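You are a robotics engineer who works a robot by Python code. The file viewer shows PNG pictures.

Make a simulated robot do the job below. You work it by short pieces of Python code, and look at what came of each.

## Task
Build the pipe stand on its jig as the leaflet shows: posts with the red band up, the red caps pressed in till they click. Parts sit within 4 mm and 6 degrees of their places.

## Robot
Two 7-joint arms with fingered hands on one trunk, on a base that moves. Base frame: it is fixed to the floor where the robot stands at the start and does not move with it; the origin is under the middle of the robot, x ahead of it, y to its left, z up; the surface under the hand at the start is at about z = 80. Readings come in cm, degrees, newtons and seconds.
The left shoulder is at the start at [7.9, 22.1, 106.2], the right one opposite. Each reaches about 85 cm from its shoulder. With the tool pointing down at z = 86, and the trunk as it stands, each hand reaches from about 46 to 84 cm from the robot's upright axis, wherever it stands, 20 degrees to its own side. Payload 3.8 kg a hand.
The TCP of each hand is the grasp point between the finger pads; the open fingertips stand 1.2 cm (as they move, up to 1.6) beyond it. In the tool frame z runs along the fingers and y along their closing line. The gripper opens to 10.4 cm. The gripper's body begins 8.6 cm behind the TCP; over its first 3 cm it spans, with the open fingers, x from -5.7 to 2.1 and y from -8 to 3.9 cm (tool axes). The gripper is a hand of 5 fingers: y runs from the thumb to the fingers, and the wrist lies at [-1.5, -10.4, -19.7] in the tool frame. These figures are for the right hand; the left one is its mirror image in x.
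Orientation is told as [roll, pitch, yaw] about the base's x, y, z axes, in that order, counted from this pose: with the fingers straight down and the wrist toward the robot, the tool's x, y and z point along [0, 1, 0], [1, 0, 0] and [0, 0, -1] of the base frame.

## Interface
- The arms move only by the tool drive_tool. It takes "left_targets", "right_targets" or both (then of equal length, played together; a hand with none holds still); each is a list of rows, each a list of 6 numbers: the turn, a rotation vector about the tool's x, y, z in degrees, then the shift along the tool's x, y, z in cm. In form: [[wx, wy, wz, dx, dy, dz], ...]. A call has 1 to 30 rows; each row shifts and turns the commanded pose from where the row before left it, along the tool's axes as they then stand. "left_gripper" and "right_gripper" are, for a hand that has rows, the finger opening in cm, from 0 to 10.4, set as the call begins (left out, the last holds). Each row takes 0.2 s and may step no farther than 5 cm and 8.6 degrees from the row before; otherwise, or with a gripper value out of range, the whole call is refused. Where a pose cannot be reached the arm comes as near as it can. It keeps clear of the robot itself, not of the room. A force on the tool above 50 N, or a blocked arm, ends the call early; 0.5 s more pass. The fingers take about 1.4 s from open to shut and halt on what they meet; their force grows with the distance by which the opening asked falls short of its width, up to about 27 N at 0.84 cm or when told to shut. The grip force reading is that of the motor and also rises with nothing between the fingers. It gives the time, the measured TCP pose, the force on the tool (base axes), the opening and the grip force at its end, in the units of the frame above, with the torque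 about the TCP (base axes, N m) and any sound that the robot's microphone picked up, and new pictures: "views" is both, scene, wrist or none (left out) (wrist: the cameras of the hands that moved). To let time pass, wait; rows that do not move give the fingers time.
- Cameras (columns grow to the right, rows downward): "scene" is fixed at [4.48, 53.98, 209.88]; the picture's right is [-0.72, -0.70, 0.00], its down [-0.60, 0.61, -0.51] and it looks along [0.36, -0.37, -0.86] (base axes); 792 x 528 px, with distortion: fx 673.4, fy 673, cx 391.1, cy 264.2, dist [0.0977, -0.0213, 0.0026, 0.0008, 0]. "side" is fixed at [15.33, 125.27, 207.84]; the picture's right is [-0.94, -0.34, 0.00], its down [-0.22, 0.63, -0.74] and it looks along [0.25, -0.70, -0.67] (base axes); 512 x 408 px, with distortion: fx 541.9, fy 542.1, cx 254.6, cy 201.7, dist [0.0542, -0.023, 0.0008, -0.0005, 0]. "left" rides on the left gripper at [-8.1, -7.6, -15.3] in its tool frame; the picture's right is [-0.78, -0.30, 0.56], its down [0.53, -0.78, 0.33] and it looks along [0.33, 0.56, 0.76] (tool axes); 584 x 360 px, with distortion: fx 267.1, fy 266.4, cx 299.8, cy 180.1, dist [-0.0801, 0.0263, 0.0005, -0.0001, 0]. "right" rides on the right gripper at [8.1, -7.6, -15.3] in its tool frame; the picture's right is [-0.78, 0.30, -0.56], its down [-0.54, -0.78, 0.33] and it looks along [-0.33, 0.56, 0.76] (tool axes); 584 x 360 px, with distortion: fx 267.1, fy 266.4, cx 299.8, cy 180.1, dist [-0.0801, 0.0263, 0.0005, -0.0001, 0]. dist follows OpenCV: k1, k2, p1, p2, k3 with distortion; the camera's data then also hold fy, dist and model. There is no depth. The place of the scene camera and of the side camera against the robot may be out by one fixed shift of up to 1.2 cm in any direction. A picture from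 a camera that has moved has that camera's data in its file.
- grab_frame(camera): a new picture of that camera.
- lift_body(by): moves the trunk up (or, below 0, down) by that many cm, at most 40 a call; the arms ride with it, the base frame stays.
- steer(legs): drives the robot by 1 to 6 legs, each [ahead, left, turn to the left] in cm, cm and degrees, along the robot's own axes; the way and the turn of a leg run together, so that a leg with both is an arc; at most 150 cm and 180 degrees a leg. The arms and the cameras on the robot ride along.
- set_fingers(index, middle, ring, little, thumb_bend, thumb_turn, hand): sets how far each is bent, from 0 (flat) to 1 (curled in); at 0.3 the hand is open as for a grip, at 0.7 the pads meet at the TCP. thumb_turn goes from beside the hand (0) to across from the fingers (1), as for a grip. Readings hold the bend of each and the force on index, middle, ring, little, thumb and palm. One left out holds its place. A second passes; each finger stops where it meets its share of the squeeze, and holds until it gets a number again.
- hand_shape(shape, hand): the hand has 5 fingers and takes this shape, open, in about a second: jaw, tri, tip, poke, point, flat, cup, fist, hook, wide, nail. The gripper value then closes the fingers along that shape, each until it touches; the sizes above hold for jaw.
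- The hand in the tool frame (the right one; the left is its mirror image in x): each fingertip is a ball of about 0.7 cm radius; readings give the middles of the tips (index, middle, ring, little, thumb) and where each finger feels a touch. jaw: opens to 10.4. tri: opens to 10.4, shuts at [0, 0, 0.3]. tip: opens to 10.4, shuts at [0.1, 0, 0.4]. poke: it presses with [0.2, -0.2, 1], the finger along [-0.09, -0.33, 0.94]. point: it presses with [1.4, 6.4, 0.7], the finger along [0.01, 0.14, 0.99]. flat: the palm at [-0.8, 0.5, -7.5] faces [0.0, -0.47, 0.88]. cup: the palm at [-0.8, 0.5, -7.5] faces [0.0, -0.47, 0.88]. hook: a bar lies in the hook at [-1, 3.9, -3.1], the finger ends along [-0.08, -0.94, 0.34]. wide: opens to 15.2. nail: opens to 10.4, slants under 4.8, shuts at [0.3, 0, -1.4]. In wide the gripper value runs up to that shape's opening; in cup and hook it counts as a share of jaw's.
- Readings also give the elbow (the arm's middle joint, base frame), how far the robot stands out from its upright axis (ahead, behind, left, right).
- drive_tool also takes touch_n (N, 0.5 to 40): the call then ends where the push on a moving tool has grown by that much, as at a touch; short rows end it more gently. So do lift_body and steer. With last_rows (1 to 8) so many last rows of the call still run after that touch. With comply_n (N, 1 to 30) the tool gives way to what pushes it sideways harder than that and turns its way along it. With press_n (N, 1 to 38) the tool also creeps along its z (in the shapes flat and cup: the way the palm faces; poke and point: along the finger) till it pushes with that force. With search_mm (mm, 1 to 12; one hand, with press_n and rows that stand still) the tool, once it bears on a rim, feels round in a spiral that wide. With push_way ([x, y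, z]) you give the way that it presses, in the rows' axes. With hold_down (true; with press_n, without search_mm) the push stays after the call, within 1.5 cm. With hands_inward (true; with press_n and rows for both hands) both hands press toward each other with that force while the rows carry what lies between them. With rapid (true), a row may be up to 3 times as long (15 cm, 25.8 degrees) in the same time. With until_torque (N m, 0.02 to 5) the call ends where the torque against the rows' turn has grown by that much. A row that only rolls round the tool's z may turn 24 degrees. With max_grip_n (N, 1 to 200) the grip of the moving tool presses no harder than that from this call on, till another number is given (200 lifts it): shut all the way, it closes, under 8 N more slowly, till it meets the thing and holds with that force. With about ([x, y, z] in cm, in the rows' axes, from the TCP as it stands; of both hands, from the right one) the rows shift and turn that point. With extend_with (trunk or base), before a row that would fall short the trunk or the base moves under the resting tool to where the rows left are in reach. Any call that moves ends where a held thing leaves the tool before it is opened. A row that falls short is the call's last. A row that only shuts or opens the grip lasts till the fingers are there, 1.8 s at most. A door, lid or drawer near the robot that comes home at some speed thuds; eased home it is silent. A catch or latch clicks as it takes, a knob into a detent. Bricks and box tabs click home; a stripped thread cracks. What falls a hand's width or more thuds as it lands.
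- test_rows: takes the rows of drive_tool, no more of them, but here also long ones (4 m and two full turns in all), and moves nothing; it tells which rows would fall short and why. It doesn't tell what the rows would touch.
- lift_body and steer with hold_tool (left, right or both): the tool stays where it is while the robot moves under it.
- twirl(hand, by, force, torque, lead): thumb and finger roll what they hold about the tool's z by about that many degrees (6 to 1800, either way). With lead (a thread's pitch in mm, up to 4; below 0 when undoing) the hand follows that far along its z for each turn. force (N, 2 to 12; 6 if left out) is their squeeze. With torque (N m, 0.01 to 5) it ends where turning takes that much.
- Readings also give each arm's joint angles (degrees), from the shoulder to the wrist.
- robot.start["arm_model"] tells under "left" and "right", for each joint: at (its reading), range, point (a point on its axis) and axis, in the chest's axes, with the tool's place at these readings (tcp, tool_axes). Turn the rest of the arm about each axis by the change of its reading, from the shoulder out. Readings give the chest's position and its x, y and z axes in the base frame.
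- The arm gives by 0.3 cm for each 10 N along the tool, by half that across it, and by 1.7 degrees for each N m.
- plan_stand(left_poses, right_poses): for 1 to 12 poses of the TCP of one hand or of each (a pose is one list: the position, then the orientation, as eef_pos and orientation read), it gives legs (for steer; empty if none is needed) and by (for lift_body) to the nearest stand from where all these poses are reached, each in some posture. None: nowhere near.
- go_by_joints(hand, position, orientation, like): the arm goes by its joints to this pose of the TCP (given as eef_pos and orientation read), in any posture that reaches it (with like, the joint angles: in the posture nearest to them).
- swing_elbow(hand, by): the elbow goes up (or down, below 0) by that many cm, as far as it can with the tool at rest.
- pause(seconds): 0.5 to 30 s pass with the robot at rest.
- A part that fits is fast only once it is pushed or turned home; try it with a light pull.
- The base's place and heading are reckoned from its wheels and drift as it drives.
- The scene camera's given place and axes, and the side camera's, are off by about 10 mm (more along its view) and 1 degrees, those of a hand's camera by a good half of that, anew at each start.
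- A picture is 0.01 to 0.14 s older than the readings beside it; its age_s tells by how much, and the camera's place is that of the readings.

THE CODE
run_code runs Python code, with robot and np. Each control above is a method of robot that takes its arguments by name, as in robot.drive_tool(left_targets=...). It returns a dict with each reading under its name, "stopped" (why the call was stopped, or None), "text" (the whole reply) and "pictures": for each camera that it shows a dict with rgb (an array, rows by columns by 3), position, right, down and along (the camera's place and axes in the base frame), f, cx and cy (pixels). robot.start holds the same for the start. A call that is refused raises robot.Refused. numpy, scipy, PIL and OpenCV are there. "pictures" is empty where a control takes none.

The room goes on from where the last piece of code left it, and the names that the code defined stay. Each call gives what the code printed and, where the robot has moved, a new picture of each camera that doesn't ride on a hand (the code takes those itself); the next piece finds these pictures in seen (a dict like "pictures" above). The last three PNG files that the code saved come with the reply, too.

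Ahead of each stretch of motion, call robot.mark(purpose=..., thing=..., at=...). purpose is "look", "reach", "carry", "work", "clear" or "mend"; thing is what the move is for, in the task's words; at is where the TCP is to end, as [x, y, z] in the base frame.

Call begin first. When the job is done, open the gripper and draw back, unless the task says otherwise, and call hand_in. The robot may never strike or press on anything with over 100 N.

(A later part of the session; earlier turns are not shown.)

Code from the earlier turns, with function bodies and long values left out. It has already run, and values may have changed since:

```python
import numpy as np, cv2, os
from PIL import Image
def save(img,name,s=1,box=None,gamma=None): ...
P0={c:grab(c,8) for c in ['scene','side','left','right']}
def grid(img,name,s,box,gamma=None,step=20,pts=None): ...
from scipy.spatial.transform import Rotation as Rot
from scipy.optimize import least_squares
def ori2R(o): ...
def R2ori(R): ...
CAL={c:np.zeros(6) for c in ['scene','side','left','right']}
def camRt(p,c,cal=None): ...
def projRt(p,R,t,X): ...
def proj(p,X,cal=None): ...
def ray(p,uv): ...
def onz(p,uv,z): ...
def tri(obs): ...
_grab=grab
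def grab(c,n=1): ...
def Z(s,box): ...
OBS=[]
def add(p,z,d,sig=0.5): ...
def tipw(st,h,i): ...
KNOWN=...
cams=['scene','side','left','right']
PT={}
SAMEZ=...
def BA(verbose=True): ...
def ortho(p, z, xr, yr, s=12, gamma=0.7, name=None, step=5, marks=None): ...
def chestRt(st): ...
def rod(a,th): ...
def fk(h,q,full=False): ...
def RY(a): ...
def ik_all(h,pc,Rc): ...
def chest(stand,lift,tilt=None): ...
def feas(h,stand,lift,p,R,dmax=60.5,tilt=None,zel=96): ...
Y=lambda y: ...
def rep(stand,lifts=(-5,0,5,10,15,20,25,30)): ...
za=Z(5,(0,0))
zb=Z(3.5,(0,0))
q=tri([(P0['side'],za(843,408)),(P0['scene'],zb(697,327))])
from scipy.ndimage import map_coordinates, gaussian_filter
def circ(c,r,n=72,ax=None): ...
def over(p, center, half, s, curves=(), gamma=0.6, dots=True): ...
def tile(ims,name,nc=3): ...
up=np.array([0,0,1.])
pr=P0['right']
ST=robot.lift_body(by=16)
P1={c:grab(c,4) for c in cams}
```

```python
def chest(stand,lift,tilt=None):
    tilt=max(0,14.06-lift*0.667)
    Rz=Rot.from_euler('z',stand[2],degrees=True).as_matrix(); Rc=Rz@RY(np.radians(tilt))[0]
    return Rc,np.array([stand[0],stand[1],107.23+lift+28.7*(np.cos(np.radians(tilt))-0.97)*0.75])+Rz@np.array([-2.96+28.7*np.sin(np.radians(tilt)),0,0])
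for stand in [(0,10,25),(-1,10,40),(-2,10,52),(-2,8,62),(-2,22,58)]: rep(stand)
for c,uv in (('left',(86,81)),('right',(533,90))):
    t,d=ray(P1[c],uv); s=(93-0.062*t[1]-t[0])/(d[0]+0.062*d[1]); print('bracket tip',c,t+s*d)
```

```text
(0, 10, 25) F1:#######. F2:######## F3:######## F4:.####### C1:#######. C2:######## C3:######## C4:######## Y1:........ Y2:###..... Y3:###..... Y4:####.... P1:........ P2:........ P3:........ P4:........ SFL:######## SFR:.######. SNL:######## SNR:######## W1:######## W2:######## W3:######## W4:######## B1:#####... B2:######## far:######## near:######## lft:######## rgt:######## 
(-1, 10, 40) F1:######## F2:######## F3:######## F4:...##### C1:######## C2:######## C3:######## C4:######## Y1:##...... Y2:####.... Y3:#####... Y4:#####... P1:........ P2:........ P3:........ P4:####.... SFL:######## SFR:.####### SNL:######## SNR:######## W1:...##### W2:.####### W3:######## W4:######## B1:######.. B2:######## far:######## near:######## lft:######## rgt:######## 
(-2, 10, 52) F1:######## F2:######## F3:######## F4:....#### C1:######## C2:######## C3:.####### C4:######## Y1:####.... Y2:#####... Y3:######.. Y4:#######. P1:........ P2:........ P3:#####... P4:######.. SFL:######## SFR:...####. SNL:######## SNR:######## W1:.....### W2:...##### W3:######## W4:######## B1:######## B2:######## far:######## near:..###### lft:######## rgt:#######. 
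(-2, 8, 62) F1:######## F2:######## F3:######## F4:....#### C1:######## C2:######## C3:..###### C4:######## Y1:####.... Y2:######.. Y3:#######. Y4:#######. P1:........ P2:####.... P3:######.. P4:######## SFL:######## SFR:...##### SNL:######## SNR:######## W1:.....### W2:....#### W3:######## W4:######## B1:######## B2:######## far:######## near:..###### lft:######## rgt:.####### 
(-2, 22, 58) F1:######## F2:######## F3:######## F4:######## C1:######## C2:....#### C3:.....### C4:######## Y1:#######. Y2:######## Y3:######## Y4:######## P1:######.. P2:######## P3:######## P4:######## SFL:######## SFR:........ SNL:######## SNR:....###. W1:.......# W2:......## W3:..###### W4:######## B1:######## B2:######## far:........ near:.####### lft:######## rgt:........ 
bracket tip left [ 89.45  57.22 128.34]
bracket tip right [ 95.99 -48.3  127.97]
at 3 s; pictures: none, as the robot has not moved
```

```python
def chan(p,kind):
    key='_'+kind
    if key not in p:
        im=p['rgb'].astype(np.float32); R,G,B=im[...,0],im[...,1],im[...,2]; L=(R+G+B)/3
        v={'L':L,'sq':16*np.sqrt(np.maximum(L,0)),'brown':200*(R-B)/(L+15),'red':150*(R-G)/(L+15),'yel':100*((R+G)/2-B)/(L+15),'blue':150*(B-R)/(L+15),'green':150*(G-R)/(L+15)}[kind]
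        p[key]=gaussian_filter(v,0.5)
    return p[key]
def basis(ax):
    ax=np.array(ax,float)/np.linalg.norm(ax); u=np.cross([0.,1,0],ax)
    if np.linalg.norm(u)<0.3: u=np.cross([0.,0,1],ax)
    u/=np.linalg.norm(u); return u,np.cross(ax,u),ax
def arc(p,c,r,side,ax=up,n=48,lim=0.15,fix=None):
    # side: 'near','far','all'; returns pts, tangents, outward
    u,v,ax=basis(ax); t=camRt(p,p['cam'])[1]; d=t-c; d=d-ax*(d@ax); D=np.linalg.norm(d)
    a0=np.arctan2(d@v,d@u)
    rng={'near':(-np.pi/2+lim,np.pi/2-lim),'far':(np.pi/2+lim,3*np.pi/2-lim),'all':(0,2*np.pi-2*np.pi/n)}[side] if isinstance(side,str) else np.radians(side)
    a=a0+np.linspace(*rng,n if side=='all' else n//2)
    o=np.outer(np.cos(a),u)+np.outer(np.sin(a),v); return c+r*o,np.cross(ax,o),o
def sides(p,a,b,r,n=10,which=(1,-1)):
    t=camRt(p,p['cam'])[1]; ax=(b-a)/np.linalg.norm(b-a); d=t-a; d=d-ax*(d@ax); D=np.linalg.norm(d); d/=D; e=np.cross(ax,d)
    X=[];O=[]
    for s in which:
        o=d*r/D+s*e*np.sqrt(max(1e-6,1-(r/D)**2)); X.append(np.linspace(a,b,n)+r*o); O.append(np.tile(o,(n,1)))
    X=np.vstack(X); return X,np.tile(ax,(len(X),1)),np.vstack(O)
def efit(ps,model,x0,ws=(3,2,1.5,1.2),thr=2.0,prior=None,mask=None):
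    # model(p,x)-> list of ((X,T,O),channel,polarity); polarity +1: value grows outward
    if isinstance(ps,dict): ps=[ps]
    x=np.array(x0,float); x00=x.copy()
    for w in ws:
        dat=[]
        for p in ps:
            E=[];Ns=[];Ws=[]
            for (X,T,O),ch,pol in model(p,x):
                q=proj(p,X); tg=proj(p,X+0.01*T)-q; n=np.c_[tg[:,1],-tg[:,0]]; n/=np.linalg.norm(n,axis=1)[:,None]+1e-12
                n*=np.sign(((proj(p,X+0.01*O)-q)*n).sum(1))[:,None]
                s=np.arange(-w-.5,w+.51,0.1); S=q[:,None]+s[None,:,None]*n[:,None]
                pr=map_coordinates(chan(p,ch),[S[...,1],S[...,0]],order=3,mode='nearest',prefilter=False)
                g=(pr[:,10:]-pr[:,:-10]); g=g*pol if pol else np.abs(g); sm=s[5:-5]
                k=g.argmax(1); gm=g.max(1); H,W=p['rgb'].shape[:2]
                ok=(k>0)&(k<len(sm)-1)&(gm>thr)&(q[:,0]>2)&(q[:,0]<W-3)&(q[:,1]>2)&(q[:,1]<H-3)
                if mask is not None: ok&=mask(p,q)
                E.append(q+sm[k][:,None]*n); Ns.append(n); Ws.append(ok*np.minimum(1,gm/(4*thr)))
            dat.append((p,np.vstack(E),np.vstack(Ns),np.concatenate(Ws)))
        def res(x):
            r=[((proj(p,np.vstack([m[0][0] for m in model(p,x)]))-E)*N).sum(1)*W for p,E,N,W in dat]
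            r.append((x-x00)/(np.array(prior) if prior is not None else 10.))
            return np.concatenate(r)
        s=least_squares(res,x,loss='cauchy',f_scale=0.35); x=s.x
    r=s.fun[:-len(x)]; W=np.concatenate([d[3] for d in dat])
    efit.q=(int(((np.abs(r)<0.5*W)&(W>0)).sum()),len(W),round(float(np.median(np.abs(r[W>0]/W[W>0]))),2) if (W>0).any() else None)
    return x
def mcurves(p,model,x): return [m[0][0] for m in model(p,x)]
DIM=dict(sRo=2.55,sRi=1.95,sH=1.2,fRo=1.85,fRi=1.43,fH=3.0,cR=1.5,cH=0.5,yRo=1.8,yRi=1.5,yH=5.0,pR=1.4)
def m_sock(p,c,d=DIM):
    c=np.array(c); b=c-d['sH']*up
    return [(arc(p,c,d['sRo'],'far'),'brown',1),(arc(p,c,d['sRi'],'near'),'L',1),(arc(p,c,d['sRo'],'near'),'L',-1),(arc(p,b,d['sRi'],'far',lim=0.5),'brown',-1)]
def m_foot(p,c,d=DIM,ax=up):
    c=np.array(c); b=c-d['fH']*np.array(ax)
    return [(arc(p,c,d['fRo'],'far',ax),'brown',1),(arc(p,c,d['fRi'],'near',ax),'sq',1),(arc(p,b,d['fRo'],'near',ax),'sq',1),(sides(p,c,b,d['fRo'],6),'sq',1)]
def m_cap(p,c,d=DIM,ax=up):
    c=np.array(c); b=c-d['cH']*np.array(ax)
    return [(arc(p,c,d['cR'],'far',ax),'red',-1),(arc(p,c,d['cR'],'near',ax),'L',-1)]
def m_spacer(p,c,d=DIM,ax=up):
    c=np.array(c); b=c-d['yH']*np.array(ax)
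    return [(arc(p,c,d['yRo'],'far',ax),'yel',-1),(arc(p,c,d['yRi'],'near',ax),'L',1),(arc(p,b,d['yRo'],'near',ax),'yel',-1),(sides(p,c,b,d['yRo'],8),'yel',-1)]
for p in P1.values(): pass
ims=[]
for p in (P0['right'],P1['right'],P1['scene']):
    for n in ('SNL','SFL'):
        mod=lambda p,x:m_sock(p,[x[0],x[1],PT[n][2]],dict(sRo=x[2],sRi=x[3],sH=x[4]))
        x=efit(p,mod,[*PT[n][:2],2.55,1.95,1.2],prior=[1,1,1,1,0.3]); print(n,p['cam'],x,efit.q)
        ims.append(over(p,PT[n],25 if p is P0['right'] else 18,8 if p is P0['right'] else 11,mcurves(p,mod,x)))
for p,n in ((P0['right'],'F1'),(P0['right'],'F2'),(P1['right'],'F4'),(P1['right'],'F1'),(P0['left'],'F4'),(P0['scene'],'F3')):
    mod=lambda p,x:m_foot(p,[x[0],x[1],PT[n][2]],dict(fRo=x[2],fRi=x[3],fH=x[4]))
    x=efit(p,mod,[*PT[n][:2],1.85,1.43,3.0]); print(n,p['cam'],x,efit.q)
    ims.append(over(p,PT[n]-up,22,9,mcurves(p,mod,x)))
tile(ims,'a.png',4)
```

```text
SNL right [ 42.08 -21.27   2.61   2.06   1.51] (80, 96, 0.08)
SFL right [ 63.05 -19.91   2.6    2.06   1.4 ] (94, 96, 0.1)
SNL right [ 42.04 -21.35   2.61   2.05   1.19] (82, 96, 0.1)
SFL right [ 62.97 -19.9    2.59   2.03   0.75] (82, 96, 0.11)
SNL scene [ 41.98 -21.21   2.62   2.06   1.38] (93, 96, 0.09)
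SFL scene [ 62.94 -19.87   2.6    2.02   1.25] (93, 96, 0.09)
F1 right [65.44 12.52  1.86  1.35  2.67] (65, 84, 0.12)
F2 right [64.84  5.    1.84  1.33  2.59] (63, 84, 0.18)
F4 right [42.43  7.42  1.87  1.33  3.11] (70, 84, 0.21)
F1 right [65.37 12.5   1.84  1.34  2.68] (70, 84, 0.1)
F4 left [42.54  7.8   1.88  1.43  2.97] (61, 84, 0.19)
F3 scene [52.09 28.28  1.86  1.38  2.76] (78, 84, 0.1)
at 3 s; pictures: a.png
```

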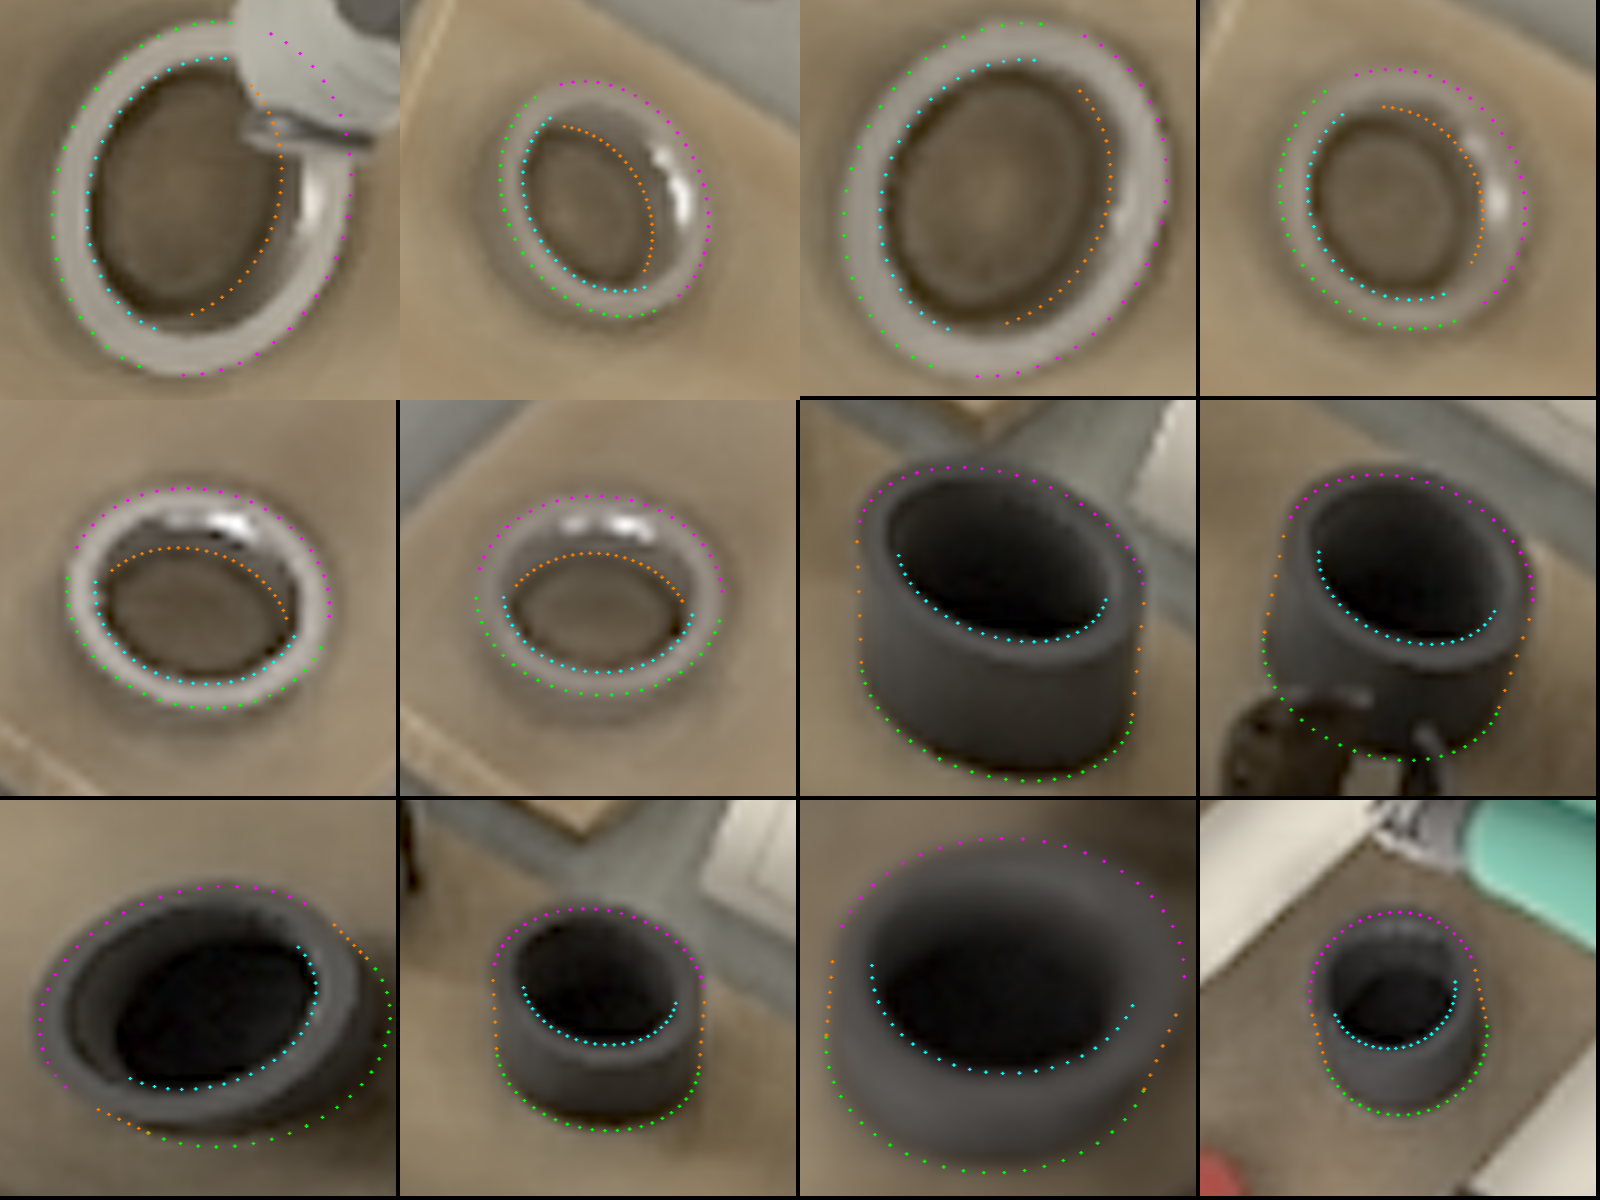

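```python
STAND={0:np.zeros(3)}; CUR=0
def TS(s): return Rot.from_euler('z',s[2],degrees=True).as_matrix(),np.array([s[0],s[1],0.])
def camRt(p,c,cal=None,sd=None):
    cal=CAL[c] if cal is None else cal
    if '_R' not in p:
        U,_,Vt=np.linalg.svd(np.array([p['right'],p['down'],p['along']]).T); p['_R']=U@Vt
    R=p['_R']; t=np.array(p['position'])+R@cal[3:]
    a=np.radians(cal[:3]); n=np.linalg.norm(a)
    if n>0: R=R@rod(a/n,n)
    if c in('left','right') and p.get('stand',0):
        s=STAND[p['stand']] if sd is None else sd[p['stand']]
        Rz=rod(up,np.radians(s[2])); R=Rz@R; t=Rz@t+np.array([s[0],s[1],0.])
    return R,t
def grab(c,n=2):
    p=_grab(c,n); p['cam']=c; p['stand']=CUR; return p
DIM.update(sRo=2.6,sRi=2.05,sH=1.25,fRo=1.88,fRi=1.45,fH=2.9)
def m_foot(p,c,d=DIM,ax=up):
    c=np.array(c); b=c-d['fH']*np.array(ax)
    return [(arc(p,c,d['fRo'],'far',ax),'L',0),(arc(p,c,d['fRi'],'near',ax),'L',1),(arc(p,c,d['fRo'],'near',ax,lim=0.5),'L',-1),(sides(p,c,b,d['fRo'],6),'L',1)]
def m_post(p,c,d=DIM,ax=up,L=(1.5,17)):
    c=np.array(c); ax=np.array(ax)
    return [(arc(p,c,1.25,'all',ax,32),'L',1)]
MOD=dict(S=m_sock,F=m_foot,C=m_cap,Y=m_spacer,P=m_post)
def inview(p,X,m=12):
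    R,t=camRt(p,p['cam']); q=(X-t)@R
    if q[2]<3 or np.hypot(q[0],q[1])>1.6*q[2]: return False
    uv=proj(p,X); H,W=p['rgb'].shape[:2]; return m<uv[0]<W-m and m<uv[1]<H-m
def measure(p,names,add=True,show=None,ws=(3,2,1.5,1.2),minq=0.55,sig=0.3):
    out={};ims=[]
    for n in names:
        if not inview(p,PT[n]): continue
        mod=lambda p,x:MOD[n[0]](p,[x[0],x[1],PT[n][2]])
        x=efit(p,mod,PT[n][:2],ws=ws,thr=1.5); c=np.array([x[0],x[1],PT[n][2]]); good=efit.q[0]>minq*efit.q[1]
        print(' ',p['cam'],n,c[:2],'d',c[:2]-PT[n][:2],efit.q,'' if good else 'BAD')
        if good:
            out[n]=c
            if add:
                OBS[:]=[o for o in OBS if not(o[0] is p and o[1]==n)]; OBS.append((p,n,proj(p,c),sig))
        if show:
            r=np.linalg.norm(proj(p,c+[3.2,0,0])-proj(p,c))+np.linalg.norm(proj(p,c+[0,3.2,0])-proj(p,c)); r=max(r*0.6,8)
            ims.append(over(p,c-0.8*up,r,125/r,mcurves(p,mod,x)))
    if show is not None and show is not False and ims:
        if isinstance(show,list): show+=ims
        else: tile(ims,show,6)
    return out
SAMEZ[4]=['SFL','SNL','SFR','SNR']
PAIRS=[]
def BA(verbose=True,free=None):
    names=sorted({o[1] for o in OBS}); sids=[s for s in STAND if s]
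    x0=np.r_[np.concatenate([CAL[c] for c in cams]),np.ravel([STAND[s] for s in sids]),np.ravel([PT[n] for n in names])]
    k=24+3*len(sids); idx={n:i for i,n in enumerate(names)}
    groups={}
    for o in OBS: groups.setdefault(id(o[0]),[]).append(o)
    G=[(g[0][0],np.array([idx[o[1]] for o in g]),np.array([o[2] for o in g]),np.array([o[3] for o in g])) for g in groups.values()]
    def res(x):
        cal={c:x[6*i:6*i+6] for i,c in enumerate(cams)}; sd=dict(zip(sids,x[24:k].reshape(-1,3))); X=x[k:].reshape(-1,3); r=[]
        for p,ii,uv,s in G: r.append(((projRt(p,*camRt(p,p['cam'],cal[p['cam']],sd),X[ii])-uv)/s[:,None]).ravel())
        for p,Xk,uv,s in KNOWN: r.append((projRt(p,*camRt(p,p['cam'],cal[p['cam']],sd),Xk)-uv)/s)
        for c in cams: r.append(cal[c]/(np.array([.8,.8,.8,1,1,1.5]) if c in('scene','side') else np.array([.45,.45,.45,.4,.4,.5])))
        for s in sids: r.append(sd[s]/np.array([3,3,3.]))
        for g in SAMEZ:
            z=np.array([X[idx[n]][2] for n in g if n in idx])
            if len(z): r.append((z-z.mean())/0.02)
        S=[X[idx[n]] for n in ('SFL','SFR','SNL','SNR')]
        r.append((S[0]+S[3]-S[1]-S[2])/0.02); r.append([(np.linalg.norm(S[0]-S[1])-30)/0.03,(np.linalg.norm(S[0]-S[2])-21)/0.03,(S[0]-S[1])@(S[0]-S[2])/30/0.02])
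        return np.concatenate(r)
    s=least_squares(res,x0,loss='soft_l1',f_scale=1.5)
    for i,c in enumerate(cams): CAL[c]=s.x[6*i:6*i+6]
    STAND.update(dict(zip(sids,s.x[24:k].reshape(-1,3)))); PT.update(dict(zip(names,s.x[k:].reshape(-1,3))))
    sd=np.sqrt(np.diag(np.linalg.inv(s.jac.T@s.jac)))
    if verbose:
        for i,c in enumerate(cams): print(c,CAL[c],sd[6*i:6*i+6])
        for i,c in enumerate(sids): print('stand',c,STAND[c],sd[24+3*i:27+3*i])
        for i,n in enumerate(names):
            if verbose is True or n in verbose: print(n,PT[n],sd[k+3*i:k+3+3*i],' '.join('%s%.1f'%(o[0]['cam'][:2],np.linalg.norm(proj(o[0],PT[n])-o[2])) for o in OBS if o[1]==n))
import io,contextlib
ims=[None]
with contextlib.redirect_stdout(io.StringIO()) as f:
  measure(P0['right'],['SFL','SNL','C4','F1','F2'],show=ims)
  measure(P1['right'],['SFL','SNL','SNR','C4','F1','F2','F4','Y3','Y4'],show=ims)
  measure(P1['scene'],['SFL','SNL','SNR','SFR','C1','C2','F3','F1','Y1','Y2','Y3','Y4'],show=ims)
  measure(P0['scene'],['C4','F2'],show=ims)
  measure(P1['left'],['C1','C2','C3','C4','F1','F2','F3','F4','Y2','Y3','Y4'],show=ims,sig=0.5)
print('\n'.join(l for l in f.getvalue().split('\n') if 'BAD' in l))
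tile(ims[1:],'a.png',7)
BA()
```

```text
right C4 [53.35 11.57] d [ 0.11 -0.11] (23, 48, 0.29) BAD
  right C4 [53.19 11.46] d [-0.05 -0.22] (26, 48, 0.33) BAD
  right Y3 [72.53 28.85] d [-0.37  0.  ] (48, 88, 0.26) BAD
  right Y4 [73.94 23.08] d [-0.32 -0.03] (40, 88, 0.3) BAD
  scene SFR [ 64.77 -49.69] d [ 0.01 -0.01] (25, 96, 0.18) BAD
  scene F1 [65.7  12.75] d [0.08 0.03] (21, 84, 0.18) BAD
  scene Y3 [72.81 28.96] d [-0.09  0.12] (37, 88, 0.23) BAD
  scene Y4 [74.07 23.53] d [-0.18  0.42] (41, 88, 0.27) BAD
  left C1 [52.19 35.08] d [0.2  0.24] (21, 48, 0.35) BAD
  left C2 [41.41 32.29] d [0.2  0.11] (24, 48, 0.23) BAD
  left F1 [65.69 12.73] d [0.07 0.01] (40, 84, 0.3) BAD
  left F3 [52.39 28.09] d [ 0.16 -0.03] (39, 84, 0.34) BAD
  left Y2 [72.13 34.22] d [0.33 0.25] (39, 88, 0.35) BAD
  left Y3 [73.19 29.13] d [0.29 0.29] (40, 88, 0.24) BAD
  left Y4 [74.58 23.28] d [0.32 0.17] (42, 88, 0.3) BAD
scene [ 0.05 -0.82 -0.71 -0.06  0.25 -0.08] [0.19 0.18 0.18 0.45 0.47 0.36]
side [-0.42  0.19 -0.24  0.33  0.13  1.16] [0.16 0.2  0.21 0.6  0.46 0.58]
left [-0.02  0.54 -0.04 -0.66 -0.48 -0.28] [0.21 0.18 0.16 0.16 0.15 0.16]
right [ 0.23 -0.    0.15  0.32  0.74 -0.28] [0.17 0.13 0.16 0.12 0.14 0.18]
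C1 [51.89 34.73 82.8 ] [0.17 0.15 0.21] sc0.2 le0.1 si0.2 sc0.1
C2 [41.13 32.09 82.8 ] [0.15 0.14 0.21] sc0.4 le0.2 si0.2 sc0.1
C3 [41.32 24.24 82.8 ] [0.14 0.14 0.21] sc0.3 le0.5 si0.0 le0.7
C4 [53.27 11.61 82.8 ] [0.13 0.13 0.21] le1.1 ri0.3 si0.3 sc0.1 le0.4
F1 [65.65 12.59 83.78] [0.16 0.14 0.21] sc0.6 le0.6 si0.2 ri0.2 ri0.3
F2 [65.07  5.03 83.78] [0.15 0.13 0.21] le0.3 si0.4 ri0.1 ri0.2 sc0.2 le0.1
F3 [52.18 28.06 83.78] [0.15 0.14 0.21] sc0.8 le0.4 si0.3 sc0.2
F4 [42.55  7.57 83.78] [0.12 0.13 0.21] le0.4 si0.2 ri0.1 le0.5
P1 [ 80.96  40.97 101.57] [0.24 0.19 0.21] sc0.1 le0.4 si0.2
P2 [ 81.31  33.96 101.57] [0.23 0.19 0.21] sc0.1 le0.2 si0.1
P3 [ 81.62  27.01 101.57] [0.22 0.18 0.21] sc0.1 le0.2 si0.0
P4 [ 81.96  19.97 101.57] [0.22 0.19 0.22] sc0.2 si0.4
SFL [ 63.05 -19.96  82.87] [0.13 0.14 0.2 ] sc0.3 si0.2 ri0.1 ri0.1 sc0.2
SFR [ 64.95 -49.89  82.87] [0.2  0.15 0.2 ] sc0.3 si0.7
SNL [ 42.09 -21.29  82.87] [0.13 0.13 0.2 ] sc0.3 ri0.3 ri0.2 sc0.1
SNR [ 44.   -51.22  82.87] [0.2  0.14 0.2 ] sc0.1
Y1 [73.31 41.59 85.95] [0.24 0.19 0.24] sc1.4 si0.5 sc0.5
Y2 [71.66 34.1  85.95] [0.22 0.18 0.24] sc1.0 le1.3 si0.5 sc1.0
Y3 [72.84 28.77 85.95] [0.21 0.17 0.24] sc0.2 le0.2 si0.4
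Y4 [74.21 23.04 85.95] [0.21 0.18 0.24] sc0.3 le0.5 si0.4
bFL [66.52 43.81 80.83] [0.25 0.21 0.3 ] sc0.5 si1.0
bFR [69.55 -4.93 80.83] [0.22 0.17 0.29] sc0.1 le0.4 ri0.2
dot [75.72  4.29 87.81] [0.2  0.16 0.23] sc0.3 le0.5 ri0.3 si0.4
jFL [ 67.48 -15.09  81.66] [0.23 0.21 0.35] ri0.3 sc0.5 si0.2
jFR [ 69.9  -54.02  81.66] [0.3  0.37 0.35] sc0.4 si0.8
pFL [84.66 44.69 80.75] [0.28 0.23 0.24] sc0.1 si0.1
pNL [68.86 43.97 80.75] [0.24 0.2  0.24] sc0.4 si0.5
pNR [70.07 16.13 80.75] [0.19 0.16 0.24] sc0.1 le1.1 ri0.4 si0.3
at 3 s; pictures: a.png
```

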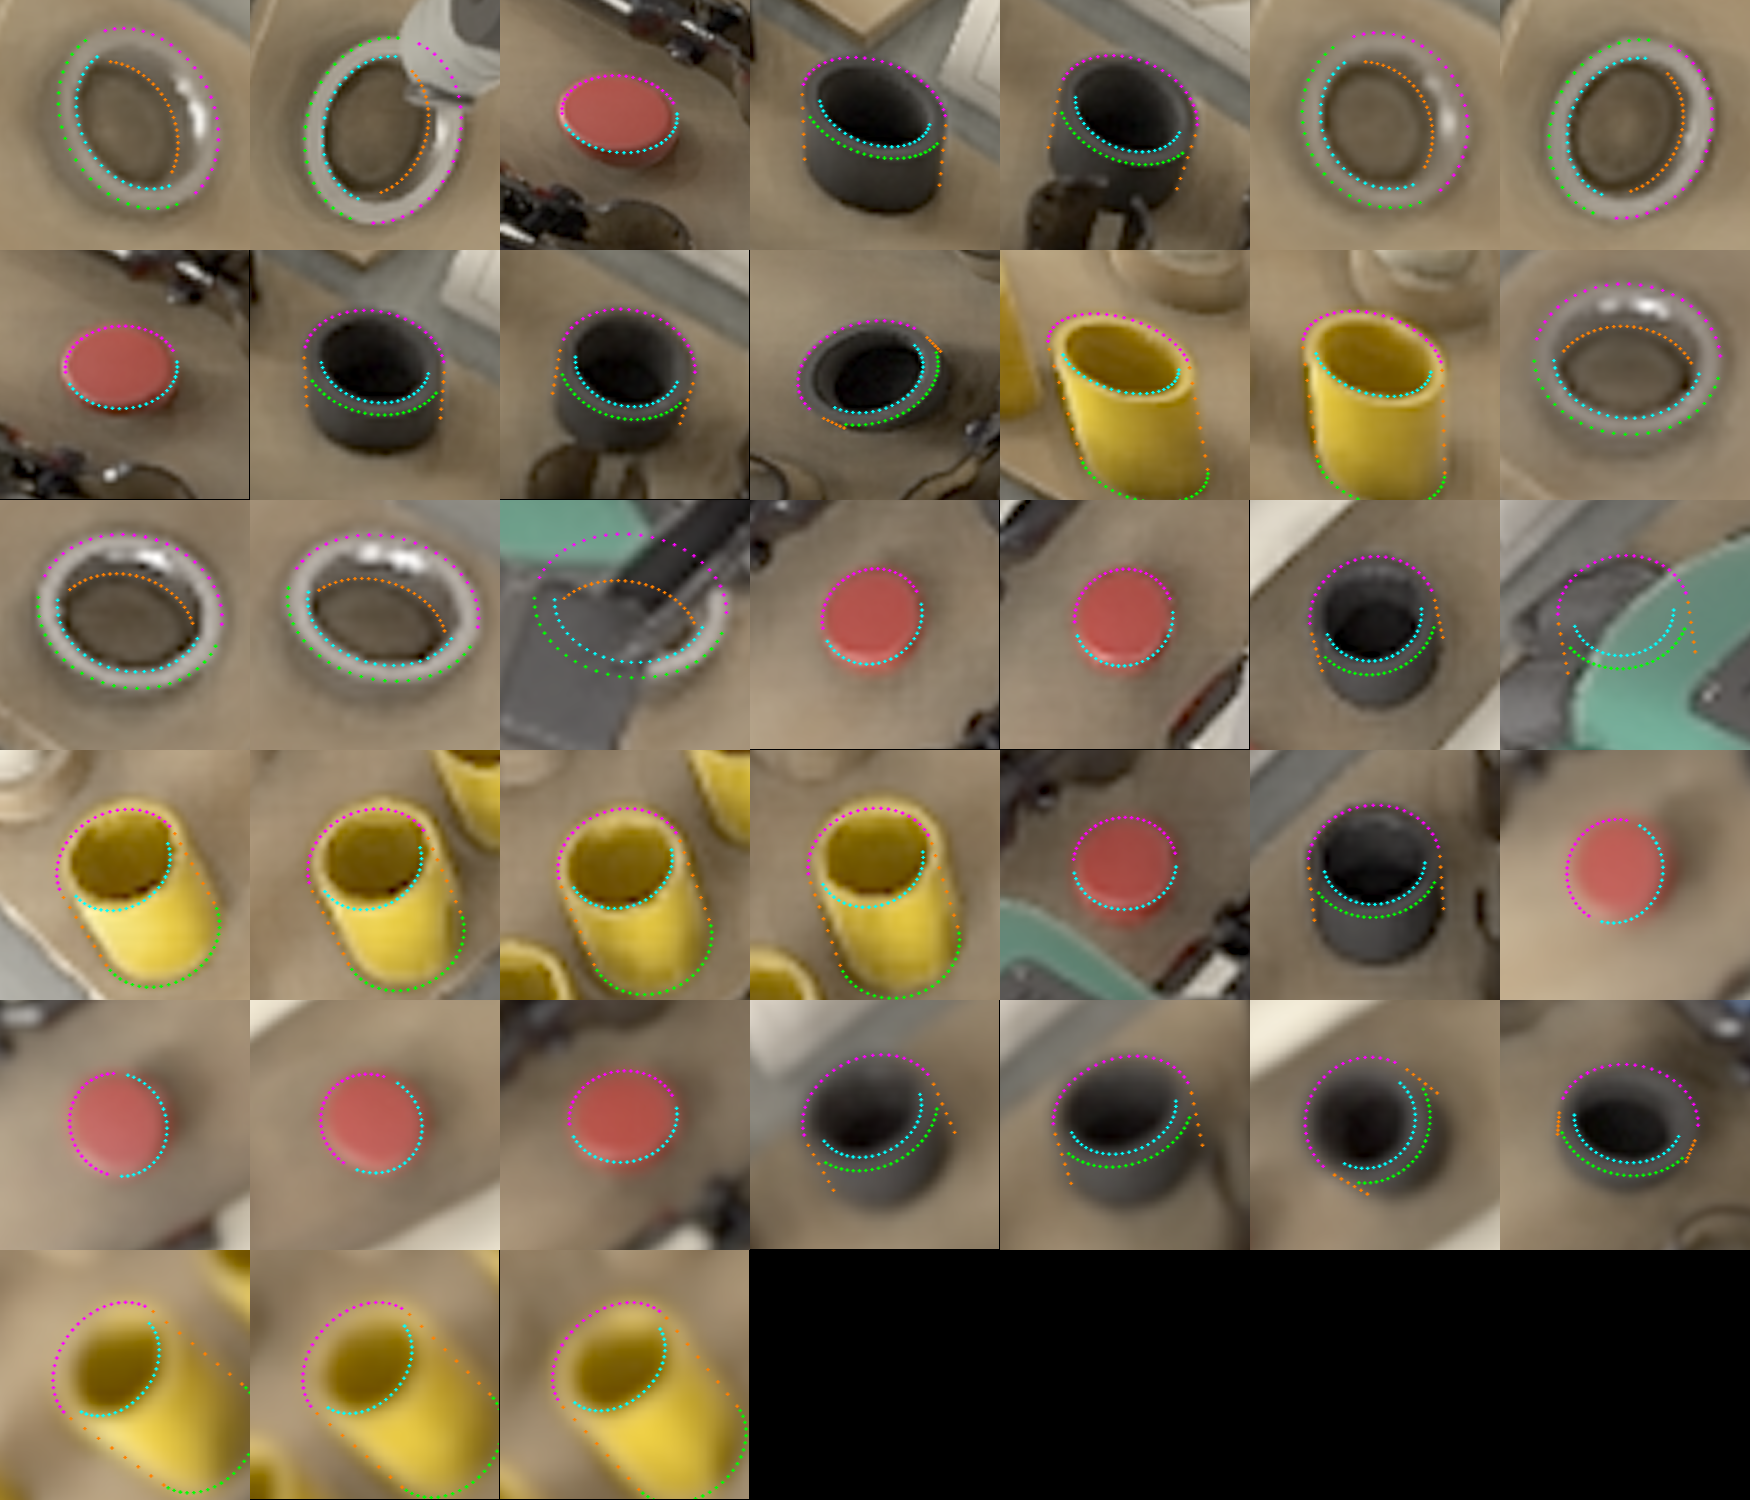

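```python
OBS[:]=[o for o in OBS if not(o[0] is P1['scene'] and o[1][0]=='Y')]
BA(False)
robot.mark(purpose='reach',thing='feet',at=[37.6,40.4,119.1])
ST=robot.steer(legs=[[-2.2,10,0],[0,0,52]])
print(ST['text'])
CUR=1; STAND[1]=np.zeros(3)
```

```text
t: 6.0
left_eef_pos: [3.09, 57.84, 120.69]
left_orientation: [-0.2, 0.0, 50.3]
left_wrist_force: [0.6, -0.5, 0.0]
left_ft_torque: [-0.02, 0.01, 0.02]
left_width: 10.38
left_grasp_force: 0.1
left_shape: jaw
left_bend: [0.3, 0.3, 0.3, 0.3, 0.3, 0.97]
left_finger forces: [0.0, 0.1, 0.0, 0.0, 0.0, 0.0]
left_fingertips: [[-0.55, 5.8, 0.28], [1.1, 5.85, 0.37], [2.8, 5.95, -0.03], [4.3, 5.65, -1.9], [0.01, -5.94, 0.17]]
left_joint angles: [60.2, 62.7, -17.8, 128.5, 71.9, -108.7, 44.5]
left_elbow: [-28.73, 53.13, 117.97]
right_eef_pos: [38.01, 39.17, 119.17]
right_orientation: [-0.2, 0.0, 50.3]
right_wrist_force: [0.1, 0.5, 0.4]
right_ft_torque: [0.01, -0.01, 0.02]
right_width: 10.35
right_grasp_force: 0.0
right_shape: jaw
right_bend: [0.3, 0.3, 0.3, 0.3, 0.3, 0.97]
right_finger forces: [0.1, 0.1, 0.0, 0.0, 0.1, 0.1]
right_fingertips: [[0.63, 5.76, 0.29], [-1.06, 5.89, 0.35], [-2.75, 5.93, -0.01], [-4.25, 5.72, -1.87], [0.03, -5.87, 0.23]]
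right_joint angles: [72.9, 32.6, -39.0, 113.7, 49.0, -114.2, 50.1]
right_elbow: [43.34, 8.0, 117.05]
trunk travel left (down, up): [-30.9, 14.7]
robot x, y, heading: [-1.84, 9.8, 50.7]
stands out: [55.7, 37.0, 55.6, 43.8]
chest position: [-3.17, 9.02, 123.66]
chest axes: [[0.6358, 0.7696, -0.0588], [-0.771, 0.6369, -0.0005], [0.0371, 0.0456, 0.9983]]
at 6 s; pictures: scene, side
```

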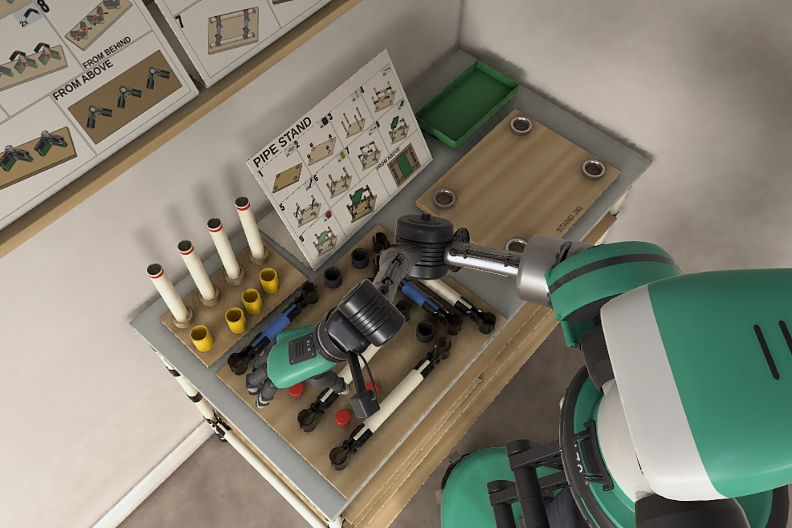

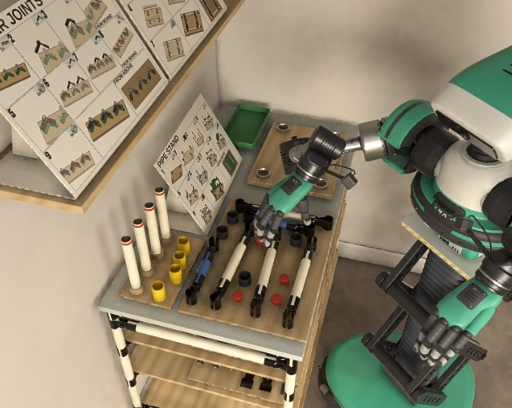

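```python
H_='right'
def pose(st=None,h='right'):
    st=st or ST; Rz,t=TS(STAND[CUR]); return Rz@np.array(st[h+'_eef_pos'])+t,Rz@ori2R(st[h+'_orientation'])
def toreck(p):
    Rz,t=TS(STAND[CUR]); return Rz.T@(np.array(p,float)-t)
def mark(purpose,thing,at): robot.mark(purpose=purpose,thing=thing,at=[round(float(v),1) for v in toreck(at)])
def rv(R): return Rot.from_matrix(R).as_rotvec(degrees=True)
def path(p0,R0_,wps,v=4.2,w=7.5,blend=4.0,acc=1.6,vend=None):
    # wps: list of (p,R or None); rounded corners, eased ends
    Ps=[np.array(p0,float)];Rs=[R0_]
    for p,R in wps: Ps.append(np.array(p,float)); Rs.append(Rs[-1] if R is None else R)
    L=[max(np.linalg.norm(Ps[i+1]-Ps[i]),np.linalg.norm(rv(Rs[i].T@Rs[i+1]))*v/w,1e-4) for i in range(len(wps))]
    S=np.r_[0,np.cumsum(L)]
    RV=[np.zeros(3)]
    for i in range(len(wps)): RV.append(rv(Rs[i].T@Rs[i+1]))
    def lin(s):
        i=min(max(np.searchsorted(S,s)-1,0),len(L)-1); f=(s-S[i])/L[i]
        return Ps[i]+f*(Ps[i+1]-Ps[i]),Rs[i]@Rot.from_rotvec(RV[i+1]*f,degrees=True).as_matrix()
    def at(s):
        for i in range(1,len(S)-1):
            b=min(blend,L[i-1]/2,L[i]/2)
            if abs(s-S[i])<b:
                f=(s-S[i]+b)/(2*b); (pa,Ra),(pb,Rb)=lin(S[i]-b),lin(S[i]+b)
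                p=(1-f)**2*pa+2*f*(1-f)*Ps[i]+f*f*pb
                r=(1-f)**2*rv(Rs[i].T@Ra)+f*f*rv(Rs[i].T@Rb)
                return p,Rs[i]@Rot.from_rotvec(r,degrees=True).as_matrix()
        return lin(s)
    T=S[-1]; n=1; ae=vend or acc
    while True:
        st=np.array([min(v,acc*(k+1),ae*(n-k)) for k in range(n)])
        if st.sum()>=T: break
        n+=1
    ss=np.cumsum(st)*T/st.sum()
    return [at(s) for s in ss]
def rows_of(p,R,poses):
    rows=[]
    for q,Q in poses:
        rows.append([float(a) for a in np.r_[rv(R.T@Q),R.T@(q-p)]]); p,R=q,Q
    return rows
def brief(r):
    p,R=pose(r)
    extra=[l for l in r['text'].split('\n') if not l.startswith(('left_','right_','trunk','robot x','stands out','chest','t:'))]
    print('t %.1f'%r['t'],'p',p,'ori',R2ori(R),'F',r['right_wrist_force'],'T',r['right_ft_torque'],'w',r['right_width'],'g',r['right_grasp_force'],'ff',r['right_finger forces'],'el',r['right_elbow'],'|',r['stopped'],extra)
def drive(rows,quiet=False,**kw):
    global ST
    ST=robot.drive_tool(right_targets=rows,**kw)
    if not quiet: brief(ST)
    return ST
def go(wps,grip=None,v=4.2,w=7.5,blend=4.0,acc=1.6,vend=None,test=True,still=0,**kw):
    p,R=pose(); rows=rows_of(p,R,path(p,R,wps,v,w,blend,acc,vend))+[[0]*6]*still
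    assert len(rows)<=30,len(rows)
    if test:
        t=robot.test_rows(right_targets=rows)['text']
        if 'short' in t.split('\n')[0] and 'would fall short' in t: print(t); raise RuntimeError('short')
    if grip is not None: kw['right_gripper']=grip
    return drive(rows,**kw)
def tryp(wps,**kw):
    p,R=pose(); ps=path(p,R,wps,**kw); rows=rows_of(p,R,ps)
    if len(rows)>30:
        k=int(np.ceil(len(rows)/30)); ps=ps[::-1][::k][::-1]; rows=rows_of(p,R,ps)
    t=robot.test_rows(right_targets=rows)['text']; print(len(rows),t.split('\n')[0]); return t
mark('reach','foot',[52.2,28.1,90])
ST=robot.hand_shape(shape='tri',hand='right'); print(ST['right_fingertips'],ST['right_bend'],ST['right_width'])
F=PT['F3']
t=tryp([(F+[0,0,10],Y(80)),(F,None)]); print(t); print(F+Y(80)@np.array(ST['right_fingertips'][4]))
for n,y in (('SFR',0),('SFR',-30),('SNR',-30),('SNR',-60),('SFL',0),('SNL',0),('SNL',-45)):
    print(n,y,end=' '); tryp([(F+[0,0,10],Y(80)),(PT[n]+[0,0,10],Y(y)),(PT[n]+[0,0,1.5],None),(PT[n]+[0,0,22],None)])
P2={c:grab(c,3) for c in ('scene','side','right')}
save(P2['right']['rgb'],'a.png',2,gamma=0.7)
```

```text
[[0.79, 5.79, 0.37], [-0.91, 5.91, 0.39], [-2.44, -0.68, -5.24], [-3.71, -0.86, -5.57], [0.03, -5.87, 0.23]] [0.31, 0.3, 0.93, 0.92, 0.3, 0.97] 10.21
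12 every row is in reach
every row is in reach
right fingertips at the last pose, as now bent (base frame): [[52.2, 33.9, 83.4], [53.9, 33.7, 83.3], [54.3, 27.0, 89.0], [55.5, 26.5, 89.3], [51.0, 22.3, 83.5]]
[51.12 22.29 83.55]
SFR 0 18 right hand would fall short: row 15, 16, 17 (row 15: the arm is stretched; short by 6.1 cm and 2.0 degrees; another posture of the arm reaches the last pose; with extend_with the robot looks for a place from which the rows are in reach)
SFR -30 18 every row is in reach
SNR -30 18 right hand would fall short: row 10, 11, 12, 13, 14, 15, 16, 17, 18 (row 10: joint 2 at its end (1 is at the shoulder); short by 2.7 cm and 4.0 degrees; another posture of the arm reaches the last pose; with extend_with the robot looks for a place from which the rows are in reach)
SNR -60 18 every row is in reach
SFL 0 28 every row is in reach
SNL 0 28 right hand would fall short: row 16, 25, 26, 27, 28 (row 16: joint 4 at its end (1 is at the shoulder); short by 3.1 cm and 5.0 degrees; another posture of the arm reaches the last pose; with extend_with the robot looks for a place from which the rows are in reach)
SNL -45 17 right hand would fall short: row 9, 10, 11, 12, 13, 14, 15, 16, 17 (row 9: joint 4 at its end (1 is at the shoulder); short by 4.0 cm and 10.0 degrees; the last pose is in reach with the trunk moved by -15.0 cm; with extend_with the robot looks for a place from which the rows are in reach)
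at 7 s; pictures: scene, side, a.png
```

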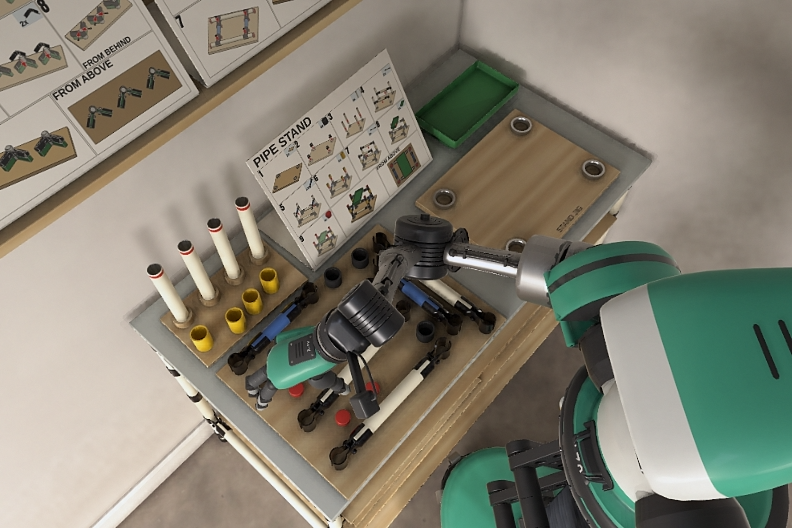

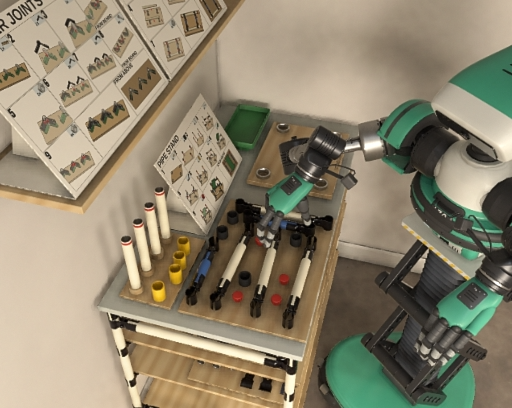

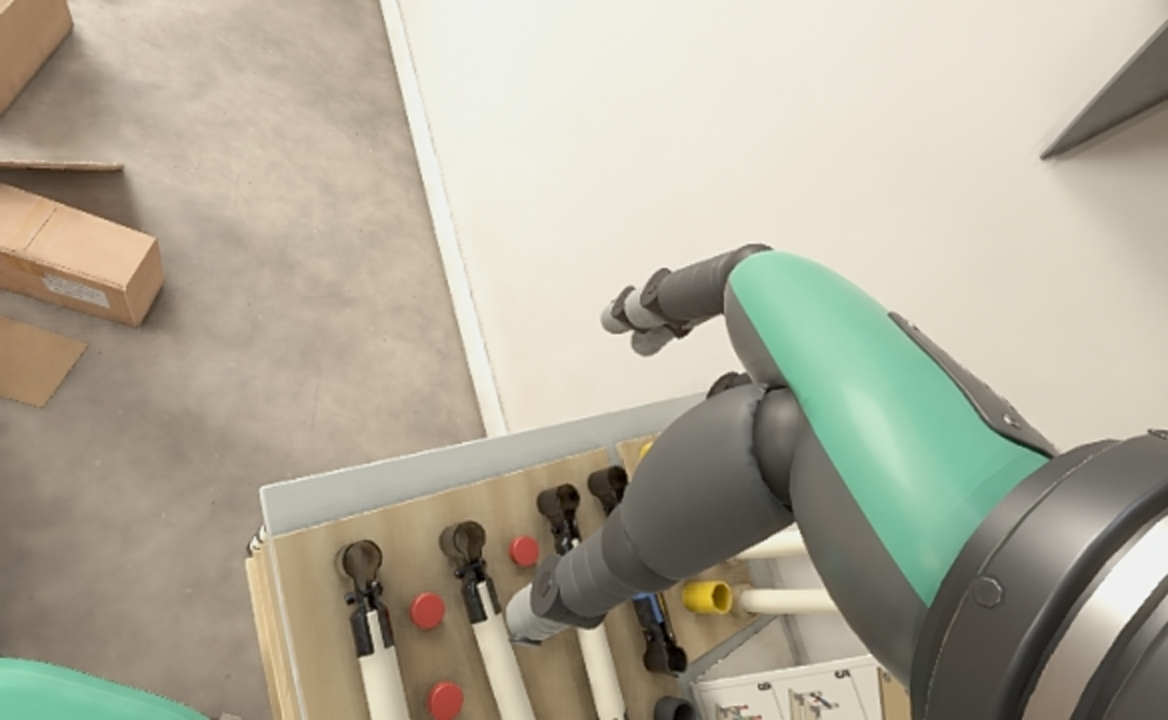

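```python
def chan(p,kind):
    key='__'+kind
    if key not in p:
        im=p['rgb'].astype(np.float32); R,G,B=im[...,0],im[...,1],im[...,2]; L=(R+G+B)/3
        v={'L':L,'sq':16*np.sqrt(np.maximum(L,0)),'brown':200*(R-B)/(L+15),'red':R-G,'yel':(R+G)/2-B,'blue':B-R,'green':G-R,'B':B,'G':G}[kind]
        p[key]=gaussian_filter(v,0.5)
    return p[key]
def m_cap(p,c,d=DIM,ax=up):
    c=np.array(c); b=c-d['cH']*np.array(ax)
    return [(arc(p,c,d['cR'],'far',ax),'red',-1),(arc(p,b,d['cR'],'near',ax),'red',-1)]
MOD['C']=m_cap
ims=[None]
measure(P2['right'],['C1','C2','C3'],show=ims,ws=(6,4,2,1.5),minq=0.4)
measure(P2['scene'],['SFL','SFR','SNR','F1','F2','F4'],show=ims)
tile(ims[1:],'a.png',5)
BA(['F3','SFL','SFR'])
F=PT['F3']
mark('reach','foot',F+[0,0,6])
go([(F+[0,0,10],Y(75)),(F+[0,0,5],None)],grip=5.4)
print(ST['right_fingertips'],ST['right_joint angles'])
pr=grab('right'); measure(pr,['F3','C1','C2','C3'],add=False,minq=0.4)
p,R=pose()
Image.fromarray(over(pr,(292,180),(292,180),2,[circ(PT['F3'],1.88),circ(PT['C1'],1.5),circ(PT['C2'],1.5),circ(PT['C3'],1.5)])).save('b.png')
```

```text
right C1 [52.45 33.15] d [ 0.57 -1.6 ] (39, 48, 0.17) 
  right C2 [41.75 30.86] d [ 0.62 -1.24] (43, 48, 0.18) 
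  right C3 [41.6  23.01] d [ 0.28 -1.23] (32, 48, 0.14) 
  scene SFL [ 63.07 -19.99] d [ 0.02 -0.04] (93, 96, 0.1) 
  scene SFR [ 64.97 -49.9 ] d [ 0.01 -0.01] (96, 96, 0.1) 
  scene SNR [ 43.99 -51.2 ] d [-0.01  0.02] (96, 96, 0.11) 
  scene F1 [65.6  12.66] d [-0.04  0.06] (59, 84, 0.11) 
  scene F2 [65.06  5.1 ] d [-0.01  0.06] (64, 84, 0.11) 
  scene F4 [42.48  7.72] d [-0.07  0.15] (59, 84, 0.18) 
scene [-0.06 -0.78 -0.77 -0.16 -0.01 -0.11] [0.16 0.17 0.18 0.41 0.4  0.32]
side [-0.44  0.21 -0.25  0.27  0.08  1.19] [0.15 0.2  0.21 0.59 0.45 0.53]
left [ 0.01  0.55 -0.01 -0.64 -0.44 -0.24] [0.21 0.17 0.16 0.16 0.15 0.16]
right [ 0.23 -0.01  0.12  0.31  0.74 -0.3 ] [0.17 0.12 0.16 0.12 0.14 0.18]
stand 1 [ 0.48 -0.1   1.88] [0.29 0.34 0.4 ]
F3 [52.17 28.05 83.73] [0.15 0.14 0.2 ] sc0.8 le0.6 si0.4 sc0.2
SFL [ 63.03 -19.94  82.88] [0.13 0.14 0.19] sc0.3 si0.2 ri0.1 ri0.1 sc0.2 sc0.1
SFR [ 64.95 -49.87  82.88] [0.2  0.15 0.19] sc0.4 si0.6 sc0.0
t 10.0 p [52.06 27.95 88.59] ori [-0.2   0.3  75.08] F [0.0, 0.3, 0.2] T [0.01, -0.01, -0.01] w 5.35 g 0.0 ff [0.1, 0.0, 0.0, 0.0, 0.0, 0.0] el [41.7, -14.65, 115.07] | None ["right joints allow a turn about the tool's z of: [160.0, -170.0]"]
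[[0.88, 3.36, 0.46], [-0.79, 3.39, 0.38], [-2.51, -0.71, -5.6], [-3.58, -0.86, -6.17], [0.04, -3.51, 0.22]] [25.7, 73.3, -39.2, 107.3, 65.7, -43.4, 7.2]
  right F3 [52.45 27.9 ] d [ 0.27 -0.16] (67, 84, 0.2) 
  right C1 [52.11 34.49] d [ 0.26 -0.24] (27, 48, 0.19) 
  right C2 [41.33 32.15] d [0.19 0.06] (13, 48, 0.27) BAD
  right C3 [41.64 24.02] d [ 0.34 -0.23] (26, 48, 0.48) 
Traceback (most recent call last):
  File "code19", line 24, in <module>
    Image.fromarray(over(pr,(292,180),(292,180),2,[circ(PT['F3'],1.88),circ(PT['C1'],1.5),circ(PT['C2'],1.5),circ(PT['C3'],1.5)])).save('b.png')
                    ~~~~^^^^^^^^^^^^^^^^^^^^^^^^^^^^^^^^^^^^^^^^^^^^^^^^^^^^^^^^^^^^^^^^^^^^^^^^^^^^^^^^^^^^^^^^^^^^^^^^^^^^^^^^^
  File "code12", line 17, in over
    im=cv2.warpAffine(p['rgb'].astype(np.float32),M,(int(2*hw*s),int(2*hh*s)),flags=cv2.INTER_CUBIC)
cv2.error: OpenCV(4.12.0) /io/opencv/modules/imgproc/src/imgwarp.cpp:2729: error: (-215:Assertion failed) (M0.type() == CV_32F || M0.type() == CV_64F) && M0.rows == 2 && M0.cols == 3 in function 'warpAffine'
at 10 s; pictures: scene, side, a.png
```

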